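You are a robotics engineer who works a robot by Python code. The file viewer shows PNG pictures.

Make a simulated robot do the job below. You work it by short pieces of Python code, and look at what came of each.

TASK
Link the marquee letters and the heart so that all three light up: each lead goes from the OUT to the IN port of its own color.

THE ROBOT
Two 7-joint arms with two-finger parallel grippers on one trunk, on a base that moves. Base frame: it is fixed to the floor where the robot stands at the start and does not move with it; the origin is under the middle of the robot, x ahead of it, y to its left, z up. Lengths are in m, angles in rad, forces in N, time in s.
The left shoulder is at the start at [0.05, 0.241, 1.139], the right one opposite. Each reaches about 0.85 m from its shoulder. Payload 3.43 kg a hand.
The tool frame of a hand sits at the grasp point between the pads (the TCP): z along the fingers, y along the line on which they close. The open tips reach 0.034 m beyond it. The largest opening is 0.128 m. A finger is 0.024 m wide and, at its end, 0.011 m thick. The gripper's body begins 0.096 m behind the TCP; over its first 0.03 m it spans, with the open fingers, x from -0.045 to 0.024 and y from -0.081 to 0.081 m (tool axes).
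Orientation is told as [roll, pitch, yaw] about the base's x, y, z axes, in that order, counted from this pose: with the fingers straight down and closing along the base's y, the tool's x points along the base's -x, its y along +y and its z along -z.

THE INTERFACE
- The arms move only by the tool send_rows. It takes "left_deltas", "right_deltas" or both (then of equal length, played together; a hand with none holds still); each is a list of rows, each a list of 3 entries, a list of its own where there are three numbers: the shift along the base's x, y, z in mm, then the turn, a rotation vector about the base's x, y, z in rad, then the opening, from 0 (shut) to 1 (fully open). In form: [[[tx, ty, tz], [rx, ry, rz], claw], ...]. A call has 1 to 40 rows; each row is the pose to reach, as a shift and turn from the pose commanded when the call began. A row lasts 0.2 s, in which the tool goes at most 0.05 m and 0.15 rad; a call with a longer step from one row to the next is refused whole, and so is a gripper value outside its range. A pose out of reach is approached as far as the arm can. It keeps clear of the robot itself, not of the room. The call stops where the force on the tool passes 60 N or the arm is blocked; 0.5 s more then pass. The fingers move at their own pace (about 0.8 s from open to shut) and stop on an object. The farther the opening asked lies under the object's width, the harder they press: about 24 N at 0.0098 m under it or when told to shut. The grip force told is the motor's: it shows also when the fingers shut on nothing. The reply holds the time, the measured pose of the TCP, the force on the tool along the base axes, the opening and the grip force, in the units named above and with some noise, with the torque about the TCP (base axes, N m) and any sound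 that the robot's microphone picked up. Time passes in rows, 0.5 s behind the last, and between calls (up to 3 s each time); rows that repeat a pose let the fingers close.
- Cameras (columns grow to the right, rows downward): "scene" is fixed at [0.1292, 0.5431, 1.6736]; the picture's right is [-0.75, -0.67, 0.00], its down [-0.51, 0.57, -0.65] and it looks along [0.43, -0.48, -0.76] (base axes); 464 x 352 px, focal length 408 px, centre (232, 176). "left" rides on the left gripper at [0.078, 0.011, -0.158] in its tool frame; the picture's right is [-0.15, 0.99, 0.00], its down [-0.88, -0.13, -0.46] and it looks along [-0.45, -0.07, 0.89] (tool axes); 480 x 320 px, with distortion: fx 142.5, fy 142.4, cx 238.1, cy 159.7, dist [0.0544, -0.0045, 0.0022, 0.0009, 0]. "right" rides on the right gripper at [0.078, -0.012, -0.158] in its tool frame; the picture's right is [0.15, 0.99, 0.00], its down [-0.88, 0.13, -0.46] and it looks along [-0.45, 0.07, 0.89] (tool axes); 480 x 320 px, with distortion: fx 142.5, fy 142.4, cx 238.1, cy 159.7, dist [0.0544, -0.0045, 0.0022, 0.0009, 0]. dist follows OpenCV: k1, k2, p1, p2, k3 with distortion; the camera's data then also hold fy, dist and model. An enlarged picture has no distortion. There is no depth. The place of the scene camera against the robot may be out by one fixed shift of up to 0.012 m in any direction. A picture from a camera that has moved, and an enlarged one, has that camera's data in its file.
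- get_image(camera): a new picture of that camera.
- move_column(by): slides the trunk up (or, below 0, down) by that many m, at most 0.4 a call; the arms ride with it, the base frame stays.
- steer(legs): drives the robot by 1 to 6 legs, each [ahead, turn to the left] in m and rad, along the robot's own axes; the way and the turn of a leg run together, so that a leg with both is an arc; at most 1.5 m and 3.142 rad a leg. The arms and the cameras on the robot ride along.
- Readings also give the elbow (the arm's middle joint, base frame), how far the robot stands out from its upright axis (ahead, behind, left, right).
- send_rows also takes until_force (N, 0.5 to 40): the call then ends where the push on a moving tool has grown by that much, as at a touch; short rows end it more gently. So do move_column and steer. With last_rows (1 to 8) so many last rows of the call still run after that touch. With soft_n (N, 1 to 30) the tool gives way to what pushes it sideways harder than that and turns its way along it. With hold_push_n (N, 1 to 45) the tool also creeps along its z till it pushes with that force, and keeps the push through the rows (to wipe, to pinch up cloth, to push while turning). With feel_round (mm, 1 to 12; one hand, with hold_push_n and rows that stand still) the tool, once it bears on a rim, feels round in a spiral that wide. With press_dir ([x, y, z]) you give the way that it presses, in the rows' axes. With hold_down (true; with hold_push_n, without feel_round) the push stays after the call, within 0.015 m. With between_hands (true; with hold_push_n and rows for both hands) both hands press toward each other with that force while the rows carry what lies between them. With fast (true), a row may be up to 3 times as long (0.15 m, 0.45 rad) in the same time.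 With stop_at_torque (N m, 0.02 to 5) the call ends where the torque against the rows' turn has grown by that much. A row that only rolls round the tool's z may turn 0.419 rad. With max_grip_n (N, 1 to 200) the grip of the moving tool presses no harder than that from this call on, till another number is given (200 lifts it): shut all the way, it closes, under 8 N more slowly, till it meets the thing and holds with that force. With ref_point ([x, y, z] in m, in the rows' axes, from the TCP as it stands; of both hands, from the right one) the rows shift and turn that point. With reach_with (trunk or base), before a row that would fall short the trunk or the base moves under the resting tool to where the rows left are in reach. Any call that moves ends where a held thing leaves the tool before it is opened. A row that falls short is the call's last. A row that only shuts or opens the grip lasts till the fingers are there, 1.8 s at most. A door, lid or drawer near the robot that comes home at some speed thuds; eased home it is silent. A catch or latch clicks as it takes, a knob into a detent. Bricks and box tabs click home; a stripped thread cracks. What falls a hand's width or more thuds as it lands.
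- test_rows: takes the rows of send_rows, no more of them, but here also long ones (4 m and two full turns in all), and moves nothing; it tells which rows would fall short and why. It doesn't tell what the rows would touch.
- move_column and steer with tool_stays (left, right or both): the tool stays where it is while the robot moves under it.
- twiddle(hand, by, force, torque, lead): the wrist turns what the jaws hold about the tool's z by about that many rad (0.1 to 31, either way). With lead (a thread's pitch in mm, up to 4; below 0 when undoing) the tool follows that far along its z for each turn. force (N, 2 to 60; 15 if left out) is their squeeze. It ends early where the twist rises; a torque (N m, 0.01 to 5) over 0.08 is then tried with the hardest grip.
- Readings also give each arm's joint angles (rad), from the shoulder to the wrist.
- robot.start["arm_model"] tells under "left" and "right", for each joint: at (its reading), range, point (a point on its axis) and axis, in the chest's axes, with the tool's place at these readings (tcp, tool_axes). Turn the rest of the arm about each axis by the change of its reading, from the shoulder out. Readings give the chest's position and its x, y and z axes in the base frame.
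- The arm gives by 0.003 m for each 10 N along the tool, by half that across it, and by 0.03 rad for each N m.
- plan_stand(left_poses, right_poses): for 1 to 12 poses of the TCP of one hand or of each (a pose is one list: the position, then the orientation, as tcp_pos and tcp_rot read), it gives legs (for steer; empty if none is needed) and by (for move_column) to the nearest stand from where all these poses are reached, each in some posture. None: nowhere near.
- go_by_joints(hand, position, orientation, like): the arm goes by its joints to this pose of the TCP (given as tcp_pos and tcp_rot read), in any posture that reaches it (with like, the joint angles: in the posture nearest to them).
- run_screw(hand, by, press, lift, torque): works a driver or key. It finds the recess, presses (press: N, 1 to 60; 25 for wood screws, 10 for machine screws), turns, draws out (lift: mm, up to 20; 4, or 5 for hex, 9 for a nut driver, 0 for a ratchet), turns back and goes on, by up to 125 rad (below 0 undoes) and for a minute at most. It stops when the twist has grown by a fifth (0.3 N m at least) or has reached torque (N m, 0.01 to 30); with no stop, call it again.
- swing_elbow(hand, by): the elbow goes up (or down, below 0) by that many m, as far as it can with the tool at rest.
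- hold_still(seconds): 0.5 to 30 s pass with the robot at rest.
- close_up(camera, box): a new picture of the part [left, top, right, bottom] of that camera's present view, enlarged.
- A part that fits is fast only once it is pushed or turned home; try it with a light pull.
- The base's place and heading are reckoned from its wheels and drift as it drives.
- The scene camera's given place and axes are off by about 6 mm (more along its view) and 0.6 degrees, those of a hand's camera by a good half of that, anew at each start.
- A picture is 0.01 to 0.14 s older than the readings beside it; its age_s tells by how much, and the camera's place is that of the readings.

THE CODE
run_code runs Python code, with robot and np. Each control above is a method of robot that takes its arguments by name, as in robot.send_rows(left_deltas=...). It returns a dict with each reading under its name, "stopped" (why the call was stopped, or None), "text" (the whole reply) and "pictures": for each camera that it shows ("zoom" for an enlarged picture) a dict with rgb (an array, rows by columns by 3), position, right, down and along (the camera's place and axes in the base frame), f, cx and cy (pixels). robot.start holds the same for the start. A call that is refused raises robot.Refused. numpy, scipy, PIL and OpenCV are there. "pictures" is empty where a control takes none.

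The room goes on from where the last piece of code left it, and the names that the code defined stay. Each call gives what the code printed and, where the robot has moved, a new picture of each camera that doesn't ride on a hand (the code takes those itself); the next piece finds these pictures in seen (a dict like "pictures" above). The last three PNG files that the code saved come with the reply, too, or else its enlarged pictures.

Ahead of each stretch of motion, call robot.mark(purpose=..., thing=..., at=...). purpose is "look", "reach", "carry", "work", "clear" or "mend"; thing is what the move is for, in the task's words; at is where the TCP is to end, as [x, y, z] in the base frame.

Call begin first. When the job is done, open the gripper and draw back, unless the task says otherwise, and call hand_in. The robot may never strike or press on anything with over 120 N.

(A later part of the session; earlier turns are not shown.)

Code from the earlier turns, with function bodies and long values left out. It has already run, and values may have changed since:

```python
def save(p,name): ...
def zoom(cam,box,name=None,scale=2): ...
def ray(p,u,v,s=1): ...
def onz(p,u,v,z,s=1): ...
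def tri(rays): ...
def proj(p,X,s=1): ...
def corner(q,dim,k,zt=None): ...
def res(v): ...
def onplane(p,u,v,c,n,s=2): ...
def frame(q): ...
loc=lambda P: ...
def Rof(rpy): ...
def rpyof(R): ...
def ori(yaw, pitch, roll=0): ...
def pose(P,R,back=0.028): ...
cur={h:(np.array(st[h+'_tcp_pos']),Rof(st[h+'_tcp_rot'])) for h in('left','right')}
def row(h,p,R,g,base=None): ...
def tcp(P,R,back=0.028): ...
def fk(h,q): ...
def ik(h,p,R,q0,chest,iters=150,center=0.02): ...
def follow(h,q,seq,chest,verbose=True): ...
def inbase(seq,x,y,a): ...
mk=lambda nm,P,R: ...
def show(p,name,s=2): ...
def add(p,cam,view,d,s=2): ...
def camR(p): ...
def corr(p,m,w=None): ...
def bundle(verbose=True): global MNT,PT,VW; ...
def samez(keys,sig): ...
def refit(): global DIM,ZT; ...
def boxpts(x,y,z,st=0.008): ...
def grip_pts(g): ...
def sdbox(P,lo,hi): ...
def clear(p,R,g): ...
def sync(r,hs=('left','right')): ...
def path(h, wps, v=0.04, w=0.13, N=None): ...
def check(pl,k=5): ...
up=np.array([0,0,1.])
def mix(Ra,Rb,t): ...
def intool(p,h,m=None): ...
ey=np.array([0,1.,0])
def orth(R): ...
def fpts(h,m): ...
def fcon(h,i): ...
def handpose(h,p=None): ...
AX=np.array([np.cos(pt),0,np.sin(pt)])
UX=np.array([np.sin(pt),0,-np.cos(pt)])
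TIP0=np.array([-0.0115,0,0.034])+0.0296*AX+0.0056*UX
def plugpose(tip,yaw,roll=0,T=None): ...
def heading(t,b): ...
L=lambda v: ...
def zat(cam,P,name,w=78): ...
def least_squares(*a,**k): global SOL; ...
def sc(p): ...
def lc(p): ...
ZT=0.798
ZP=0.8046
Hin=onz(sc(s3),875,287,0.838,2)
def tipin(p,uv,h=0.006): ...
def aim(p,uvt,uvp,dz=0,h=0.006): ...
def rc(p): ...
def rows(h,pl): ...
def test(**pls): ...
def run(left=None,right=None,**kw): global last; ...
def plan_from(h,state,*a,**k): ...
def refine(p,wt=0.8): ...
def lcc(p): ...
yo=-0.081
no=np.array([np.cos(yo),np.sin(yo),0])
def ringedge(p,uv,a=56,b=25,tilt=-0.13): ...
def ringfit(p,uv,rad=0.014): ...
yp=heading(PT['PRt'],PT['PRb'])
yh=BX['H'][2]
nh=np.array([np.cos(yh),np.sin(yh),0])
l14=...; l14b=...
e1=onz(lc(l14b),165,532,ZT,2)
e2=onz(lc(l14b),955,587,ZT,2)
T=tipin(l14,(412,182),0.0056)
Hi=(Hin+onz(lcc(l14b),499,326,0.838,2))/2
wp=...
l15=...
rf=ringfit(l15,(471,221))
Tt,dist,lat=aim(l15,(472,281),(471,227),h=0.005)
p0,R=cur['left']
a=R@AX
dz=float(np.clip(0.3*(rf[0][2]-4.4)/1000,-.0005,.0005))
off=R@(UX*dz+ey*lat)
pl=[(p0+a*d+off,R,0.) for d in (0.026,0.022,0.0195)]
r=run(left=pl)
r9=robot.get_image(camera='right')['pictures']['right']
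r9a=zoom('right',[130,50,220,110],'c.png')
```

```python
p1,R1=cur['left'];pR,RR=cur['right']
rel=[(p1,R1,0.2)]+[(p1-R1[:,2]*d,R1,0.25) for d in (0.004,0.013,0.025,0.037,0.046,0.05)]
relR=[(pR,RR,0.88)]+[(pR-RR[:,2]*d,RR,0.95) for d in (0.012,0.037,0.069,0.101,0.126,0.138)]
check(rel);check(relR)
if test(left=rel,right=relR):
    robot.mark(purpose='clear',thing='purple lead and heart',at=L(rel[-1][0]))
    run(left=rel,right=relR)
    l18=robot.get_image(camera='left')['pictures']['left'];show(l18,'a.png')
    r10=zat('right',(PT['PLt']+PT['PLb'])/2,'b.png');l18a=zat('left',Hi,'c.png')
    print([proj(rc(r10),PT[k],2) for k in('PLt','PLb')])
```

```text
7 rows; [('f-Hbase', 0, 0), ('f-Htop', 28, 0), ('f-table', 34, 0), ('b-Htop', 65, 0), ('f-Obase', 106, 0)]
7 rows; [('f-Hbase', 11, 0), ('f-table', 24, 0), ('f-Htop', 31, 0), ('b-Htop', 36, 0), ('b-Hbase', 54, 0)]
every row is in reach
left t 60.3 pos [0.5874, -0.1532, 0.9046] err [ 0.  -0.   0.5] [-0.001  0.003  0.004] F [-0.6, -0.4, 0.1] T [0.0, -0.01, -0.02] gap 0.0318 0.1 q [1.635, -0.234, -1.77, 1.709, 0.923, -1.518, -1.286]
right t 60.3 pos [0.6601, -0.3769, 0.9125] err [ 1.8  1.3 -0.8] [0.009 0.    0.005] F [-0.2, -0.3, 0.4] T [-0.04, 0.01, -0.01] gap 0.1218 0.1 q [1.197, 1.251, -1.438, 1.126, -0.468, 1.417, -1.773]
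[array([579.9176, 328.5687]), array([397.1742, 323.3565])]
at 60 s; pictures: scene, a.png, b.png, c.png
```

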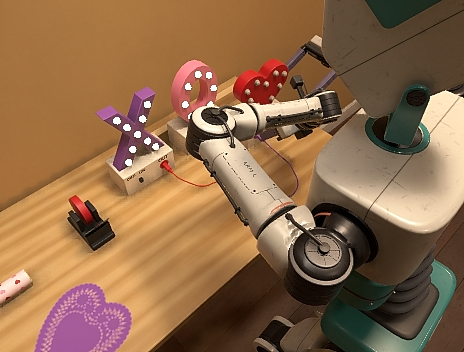

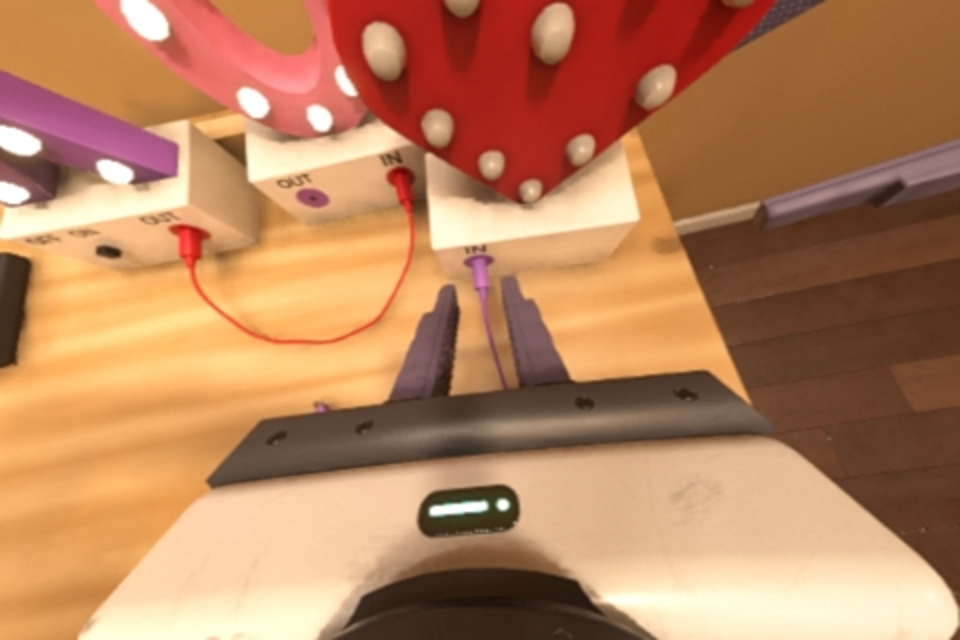

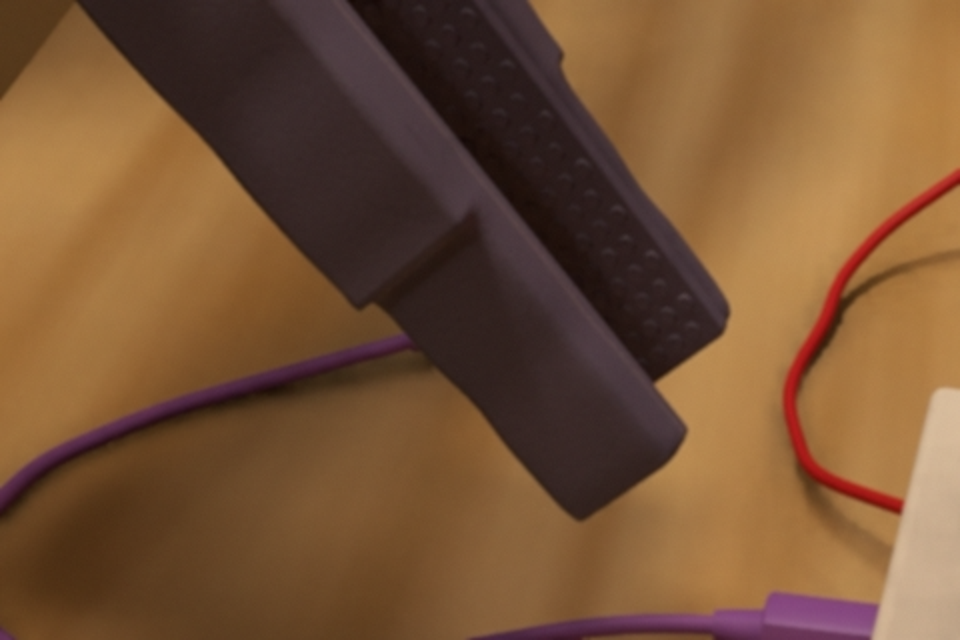

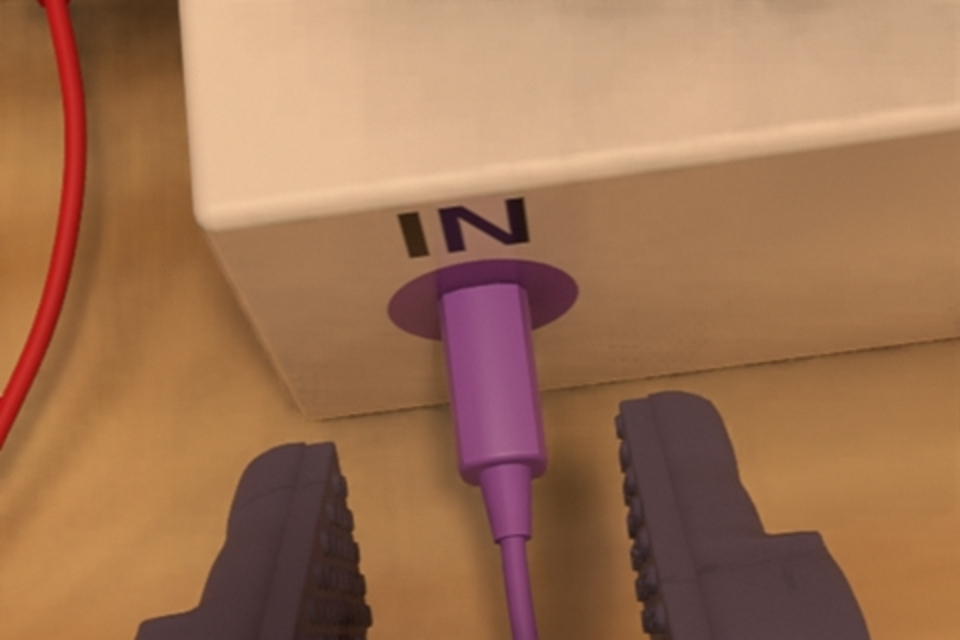

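```python
t4=onz(lc(l18),317,403,ZP,2);c4=onz(rc(r10),410,342,ZP,2);print(t4,c4,heading(t4,c4))
y4=float(np.clip(heading(t4,c4),0.1,0.45))
refine(l18,0.5)
wp=[plugpose([0.592,-0.06,0.868],0.06)+(.33,),plugpose(t4+up*0.035,y4)+(.35,)]
pl=path('left',wp,v=0.035);check(pl)
if test(left=pl):
    robot.mark(purpose='reach',thing='purple lead',at=L(plugpose(t4,y4)[0]));run(left=pl)
    l19=zat('left',t4-0.022*np.array([np.cos(y4),np.sin(y4),0]),'a.png');print(handpose('left',l19)[0]-cur['left'][0])
```

```text
[0.5781 0.0213 0.8046] [0.5399 0.004  0.8046] 0.42523376986466516
8 rows; [('f-table', 36, 7), ('f-Hbase', 43, 0), ('f-Htop', 56, 0), ('b-table', 114, 7), ('b-Htop', 115, 0)]
every row is in reach
left t 62.3 pos [0.5381, 0.0031, 0.8681] err [-1.2 -0.6  0.7] [-0.002  0.    -0.004] F [0.4, -0.5, 0.0] T [0.0, 0.02, -0.02] gap 0.044 0.0 q [1.726, -0.134, -1.943, 2.019, 1.168, -1.745, -0.545]
[0.0003 0.0001 0.0006]
at 62 s; pictures: scene, a.png
```

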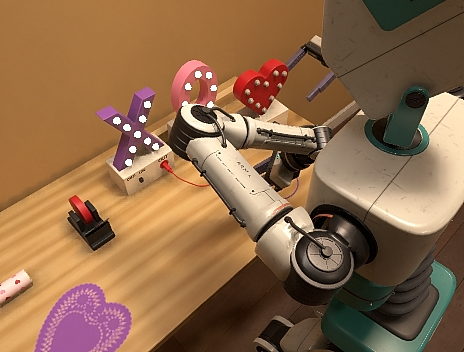

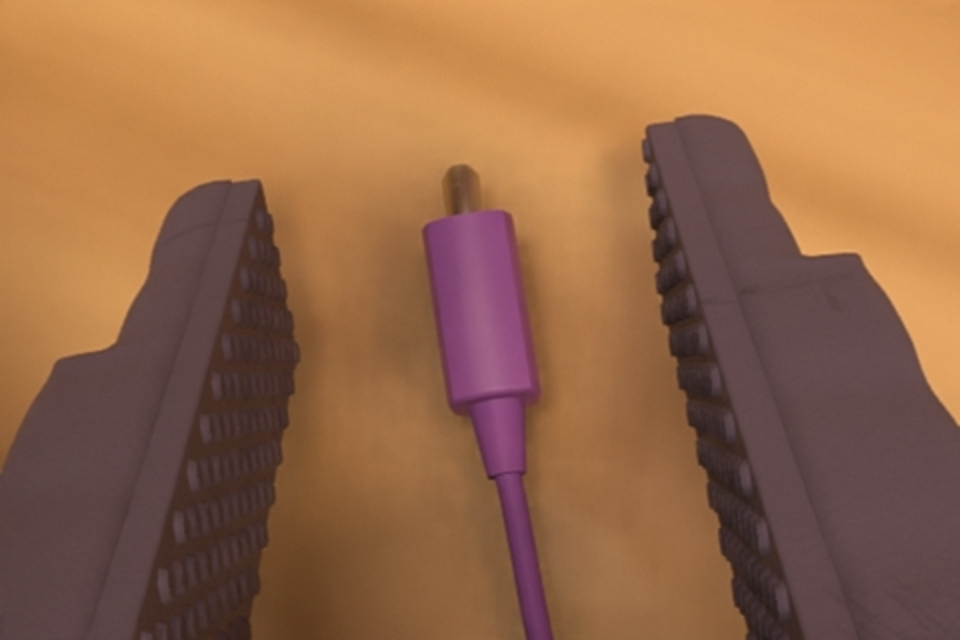

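```python
refine(l19,0.7)
t4=onz(lcc(l19),459,164,ZP,2);b4=onz(lcc(l19),507,474,ZP,2);y4=heading(t4,b4);print(t4,b4,np.linalg.norm(t4-b4),y4)
p,R=plugpose(t4,y4,T=TIP0-AX*0.0005)
pl=path('left',[(p+up*0.012,R,0.3),(p,R,0.27)],v=0.014)+[(p,R,0.)]
check(pl)
if test(left=pl):
    robot.mark(purpose='reach',thing='purple lead',at=L(p));run(left=pl)
    l20=zoom('left',[205,120,283,172],'a.png')
```

```text
[0.5798 0.0233 0.8046] [0.539  0.0034 0.8046] 0.04542008228874037 0.45419264729455766
6 rows; [('f-table', 1, 4), ('b-table', 79, 4), ('b-Hbase', 135, 4), ('f-Hbase', 138, 0), ('b-Htop', 141, 2)]
every row is in reach
left t 64.2 pos [0.5416, 0.0051, 0.834] err [-0.3  0.3  1.6] [-0.     0.     0.001] F [0.2, -0.1, 0.4] T [0.0, 0.0, 0.01] gap 0.0119 24.2 q [1.656, -0.161, -2.021, 1.957, 1.114, -1.716, -0.51]
at 64 s; pictures: scene, a.png
```

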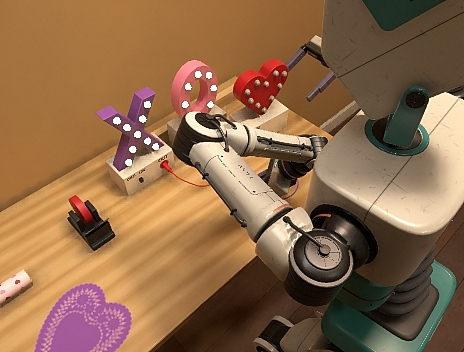

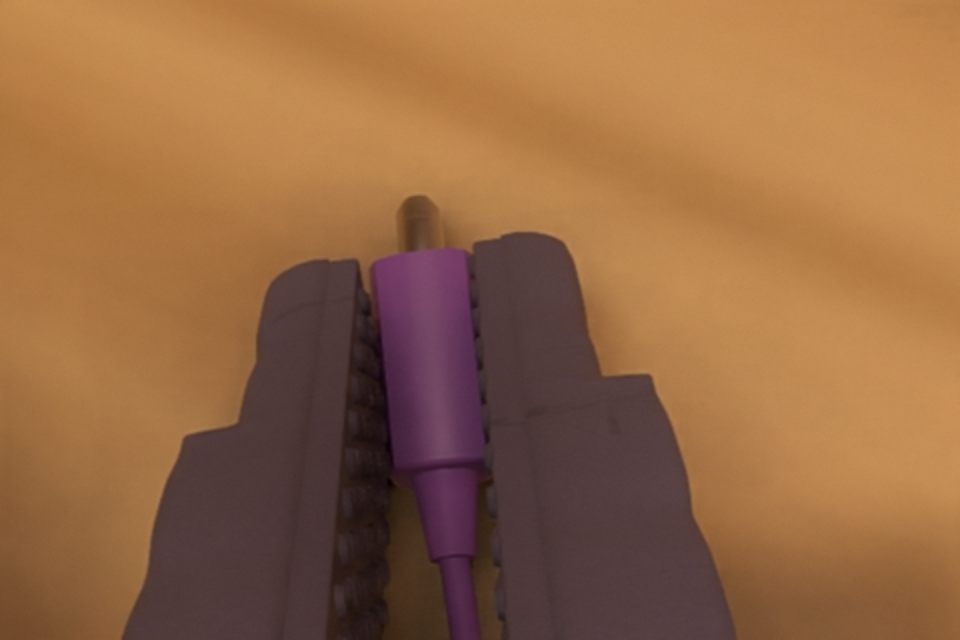

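```python
T=tipin(l20,(417,195),0.0056);print(T,(T-TIP0)@AX)
Oo=PT['Oout']
wp=[plugpose(t4+[0.006,-0.001,0.02],y4-0.04,T=T)+(0,),plugpose([0.66,-0.01,0.845],0.1,T=T)+(0,),plugpose(Oo-no*0.007,yo,T=T)+(0,)]
pl=path('left',wp,v=0.028,w=0.1);check(pl)
if test(left=pl):
    robot.mark(purpose='carry',thing='purple lead',at=L(wp[-1][0]));run(left=pl)
    l21=zoom('left',[200,112,278,164],'a.png');show(robot.get_image(camera='right')['pictures']['right'],'c.png')
    print(proj(intool(l21,'left'),T,2),proj(lc(l21),Oo,2),proj(intool(l21,'left'),T+AX*.007,2),handpose('left',l21)[0]-cur['left'][0])
```

```text
[0.0134 0.0006 0.0476] -0.001814815946758484
10 rows; [('f-table', 12, 0), ('f-Obase', 17, 9), ('b-Htop', 22, 9), ('f-Otop', 40, 9), ('b-Hbase', 64, 9)]
every row is in reach
left t 66.7 pos [0.7218, -0.0228, 0.8678] err [-0.1 -0.2  1.9] [-0.003 -0.004 -0.002] F [0.2, -0.4, -0.8] T [0.01, 0.0, 0.02] gap 0.0118 23.6 q [1.775, 0.086, -2.065, 1.686, 0.949, -1.11, -1.344]
[477.612 293.365] [466.2603 236.2448] [471.2388 240.4815] [-0.0007 -0.0004 -0.0003]
at 67 s; pictures: scene, a.png, c.png
```

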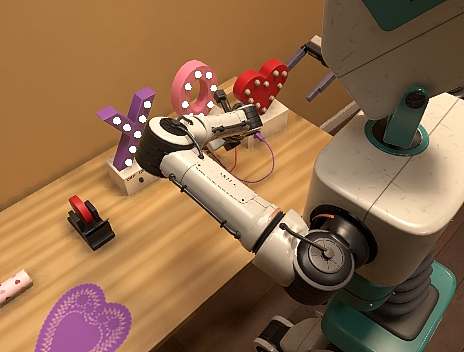

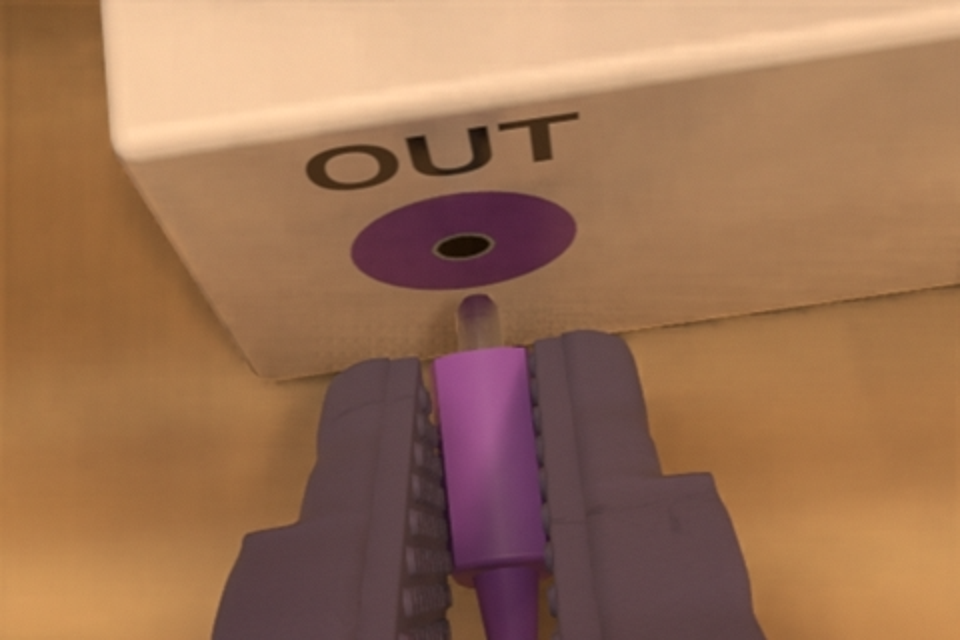

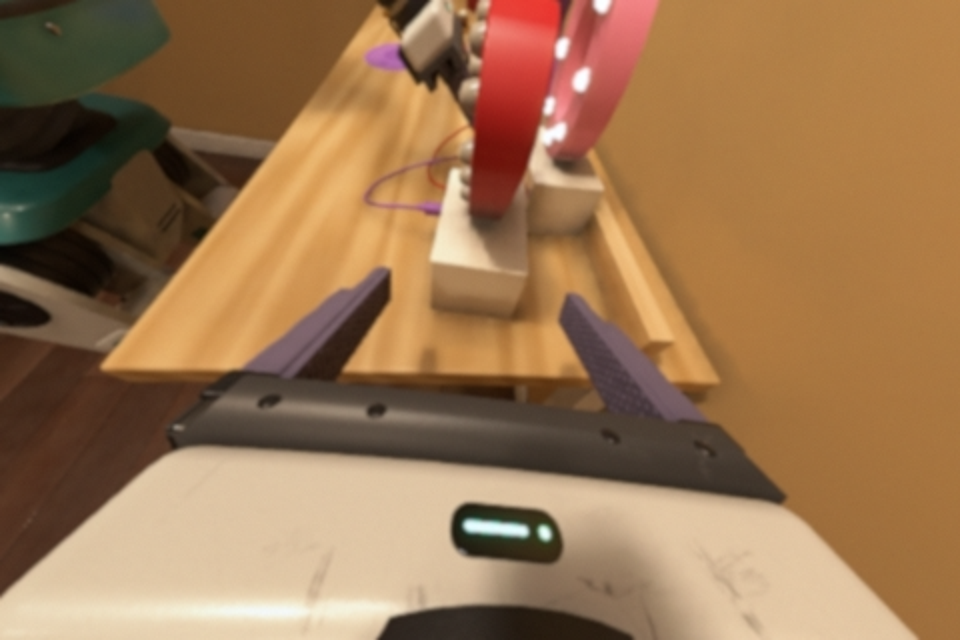

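```python
rf=ringfit(l21,(464,241));Tt,dist,lat=aim(l21,(477,294),(464,246),h=0.005);print(rf,dist,lat)
p0,R=cur['left'];a=R@AX
dz=float(np.clip(0.3*(rf[0][2]-4.4)/1000,-.0005,.0005));off=R@(UX*dz+ey*lat);print(dz)
pl=[(p0+a*d+off*min(1,(i+1)/2),R,0.) for i,d in enumerate([0.002,0.005,0.008,0.011,0.015,0.019,0.022,0.025,0.0265,0.0275])]
robot.mark(purpose='work',thing='purple lead into the purple OUT port of the O',at=L(p0+a*0.016+off))
r=run(left=pl,until_force=25);dd=(np.array(r['left_tcp_pos'])-p0)@a;print(dd)
if r.get('heard') and not r['stopped']:
    dd=(dd+(handpose('left')[0]-p0)@a)/2
    r=run(left=[(p0+a*d+off,R,0.) for d in np.linspace(0.0275,dd-0.003,4)[1:]]);print((np.array(r['left_tcp_pos'])-p0)@a)
l22=zoom('left',[200,112,278,164],'a.png')
```

```text
(array([35.1713, -0.5046,  4.2641]), np.float64(0.0887753744089529)) 0.006504362934629039 -0.0008841538115696851
-4.077084730025193e-05
left t 69.1 pos [0.7396, -0.0232, 0.8674] err [-9.8  0.8  1.6] [ 0.002  0.013 -0.001] F [-18.3, 3.8, 5.8] T [0.1, 0.33, 0.11] gap 0.0118 24.1 q [1.759, 0.077, -2.058, 1.595, 0.995, -1.068, -1.429]
{'heard': 'snap'}
0.017703841489936808
left t 70.0 pos [0.7392, -0.0243, 0.8665] err [ 2.  -1.3  0.7] [-0.005 -0.002 -0.   ] F [2.8, -2.5, -1.1] T [-0.06, -0.05, -0.09] gap 0.0118 23.3 q [1.761, 0.086, -2.061, 1.623, 0.956, -1.077, -1.395]
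0.017394155573755475
at 70 s; pictures: scene, a.png
```

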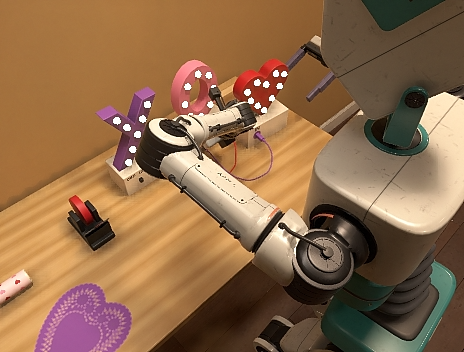

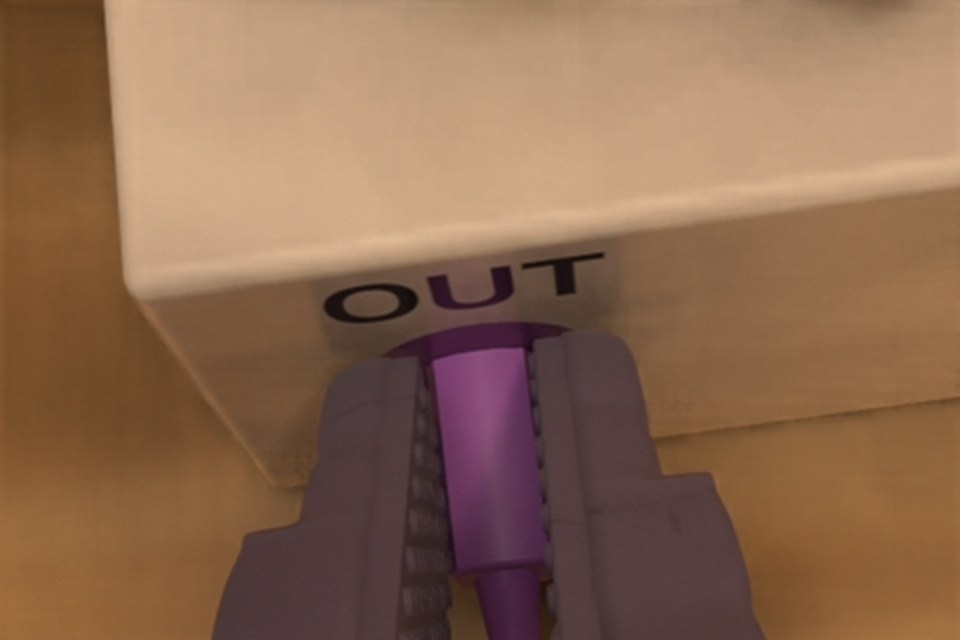

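```python
p1,R1=cur['left']
rel=[(p1,R1,0.2)]+plan_from('left',(p1,R1,0.2),[(p1-R1[:,2]*0.05,R1,0.3),(p1-R1[:,2]*0.16+[0,0.03,0],R1,0.7)],v=0.03)
check(rel)
if test(left=rel):
    robot.mark(purpose='clear',thing='purple lead',at=L(rel[-1][0]));run(left=rel)
    lz=zoom('left',[120,20,390,200],'a.png');sz=zoom('scene',[90,50,300,210],'b.png');rz=zoom('right',[190,100,298,172],'c.png')
```

```text
9 rows; [('f-Obase', 2, 0), ('b-Htop', 23, 1), ('f-Otop', 29, 0), ('f-table', 34, 0), ('b-Hbase', 56, 0)]
every row is in reach
left t 73.1 pos [0.6348, 0.015, 0.9887] err [ 0.1 -0.3  0.3] [-0.001  0.     0.001] F [-0.3, 0.4, -0.2] T [-0.02, 0.0, 0.0] gap 0.0898 0.0 q [2.058, 0.274, -1.878, 2.096, 1.189, -1.316, -1.311]
at 73 s; pictures: scene, a.png, b.png, c.png
```

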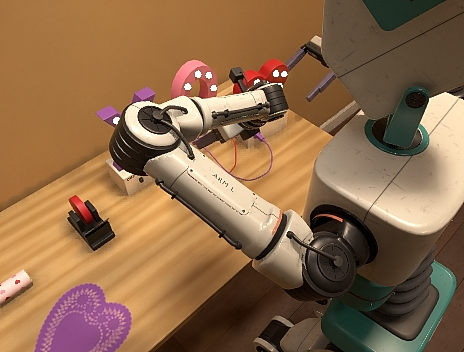

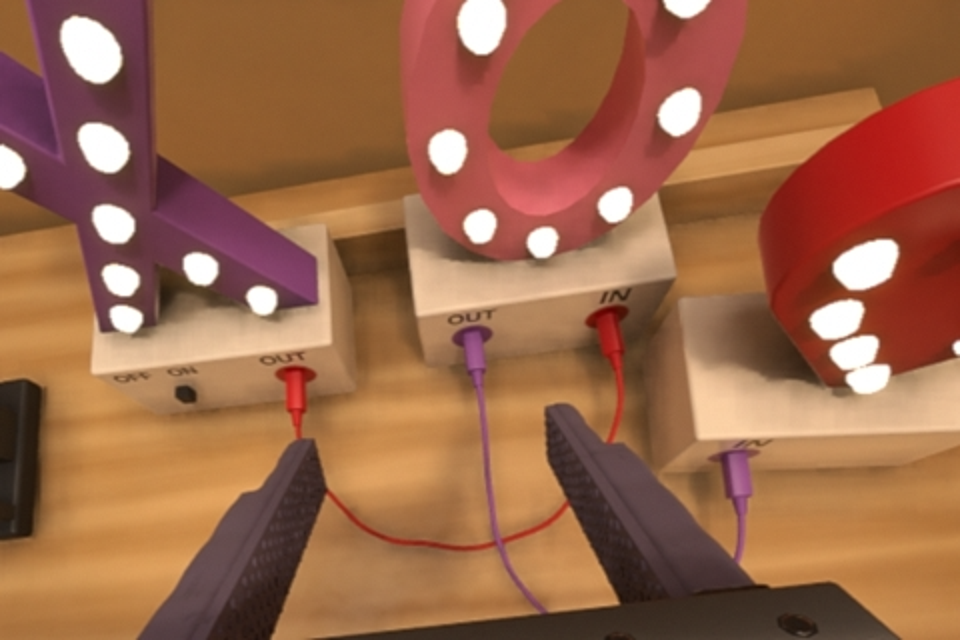

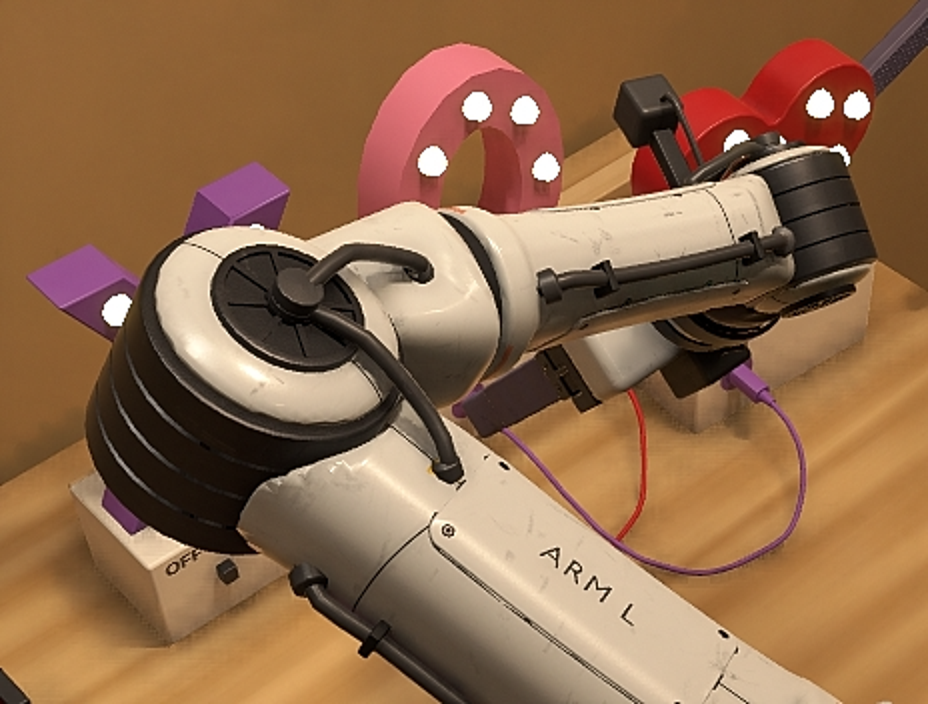

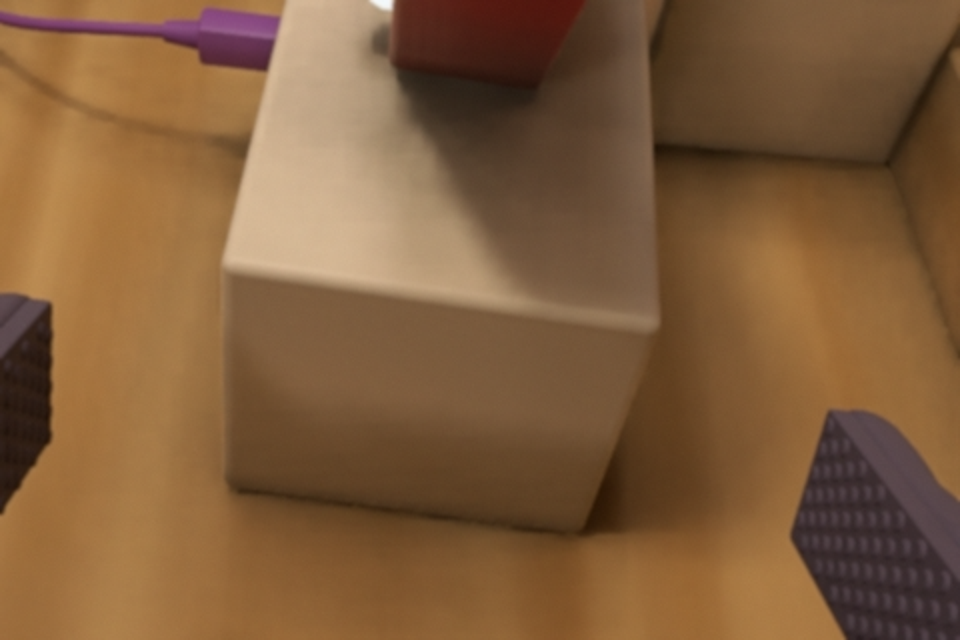

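```python
for k,P in(('Hfrt',onz(rc(rz),223,268,PT['Hfrt'][2],2)),('Hflt',onz(lc(lz),697,438,PT['Hflt'][2],2)),('Hblt',onz(lc(lz),679,298,PT['Hblt'][2],2)),('Hflb',onz(sc(sz),696,431,PT['Hflb'][2],2))):
    print(k,P-PT[k],np.linalg.norm(P-PT[k]))
zat('left',PT['Oout'],'a.png',72);zat('left',PT['Oin'],'b.png',72);zat('left',PT['Xout'],'c.png',72)
```

```text
Hfrt [-0.0026 -0.0439  0.    ] 0.04398333979897275
Hflt [-0.0023 -0.0436  0.    ] 0.04366844750994147
Hblt [-0.0038 -0.0435  0.    ] 0.04367630721685104
Hflb [-0.0003 -0.0475  0.    ] 0.0475286567685117
at 73 s; pictures: a.png, b.png, c.png
```

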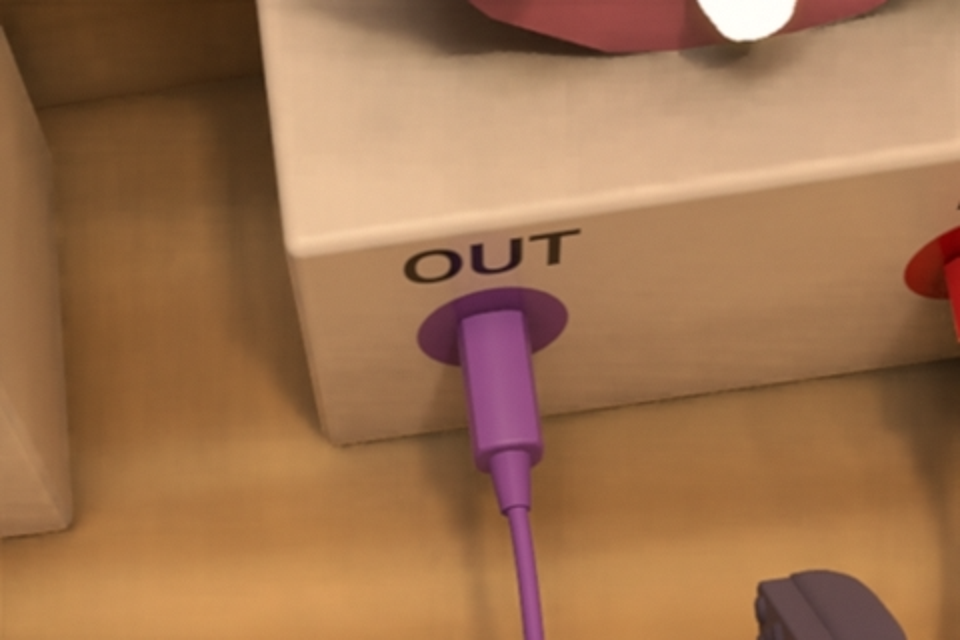

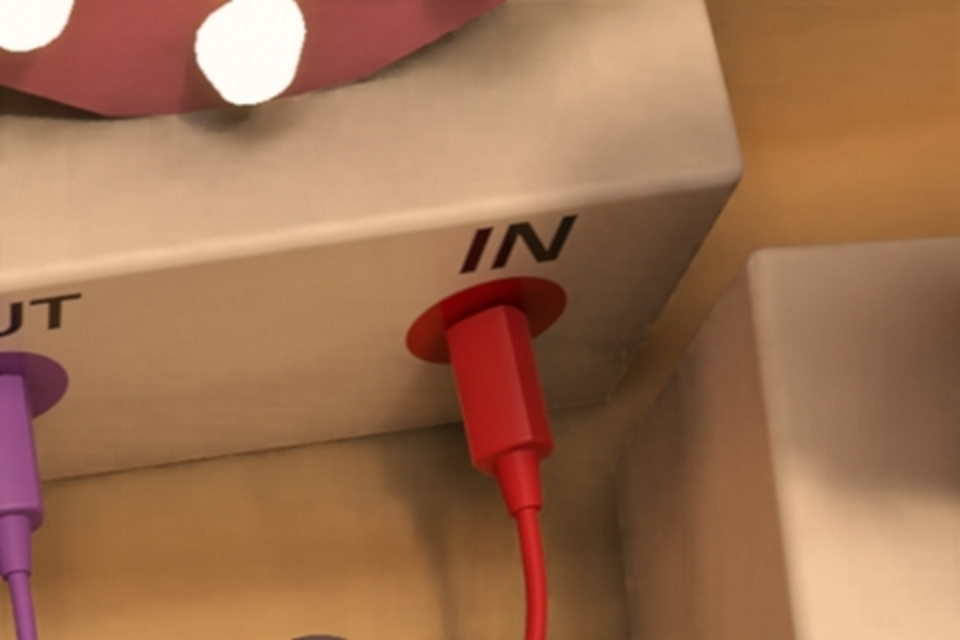

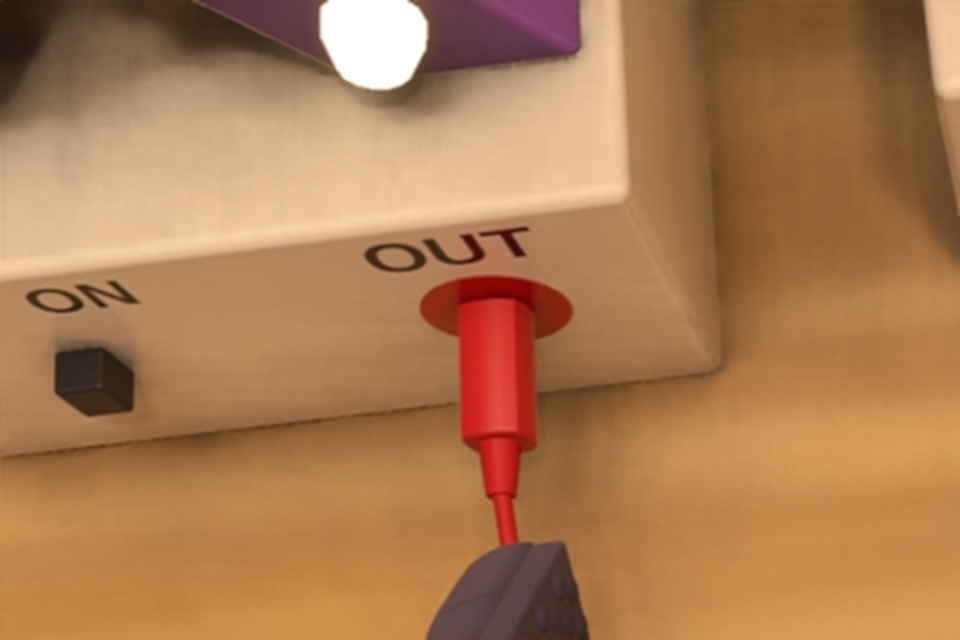

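Request:
hand_in()

```text
Handed in.
```

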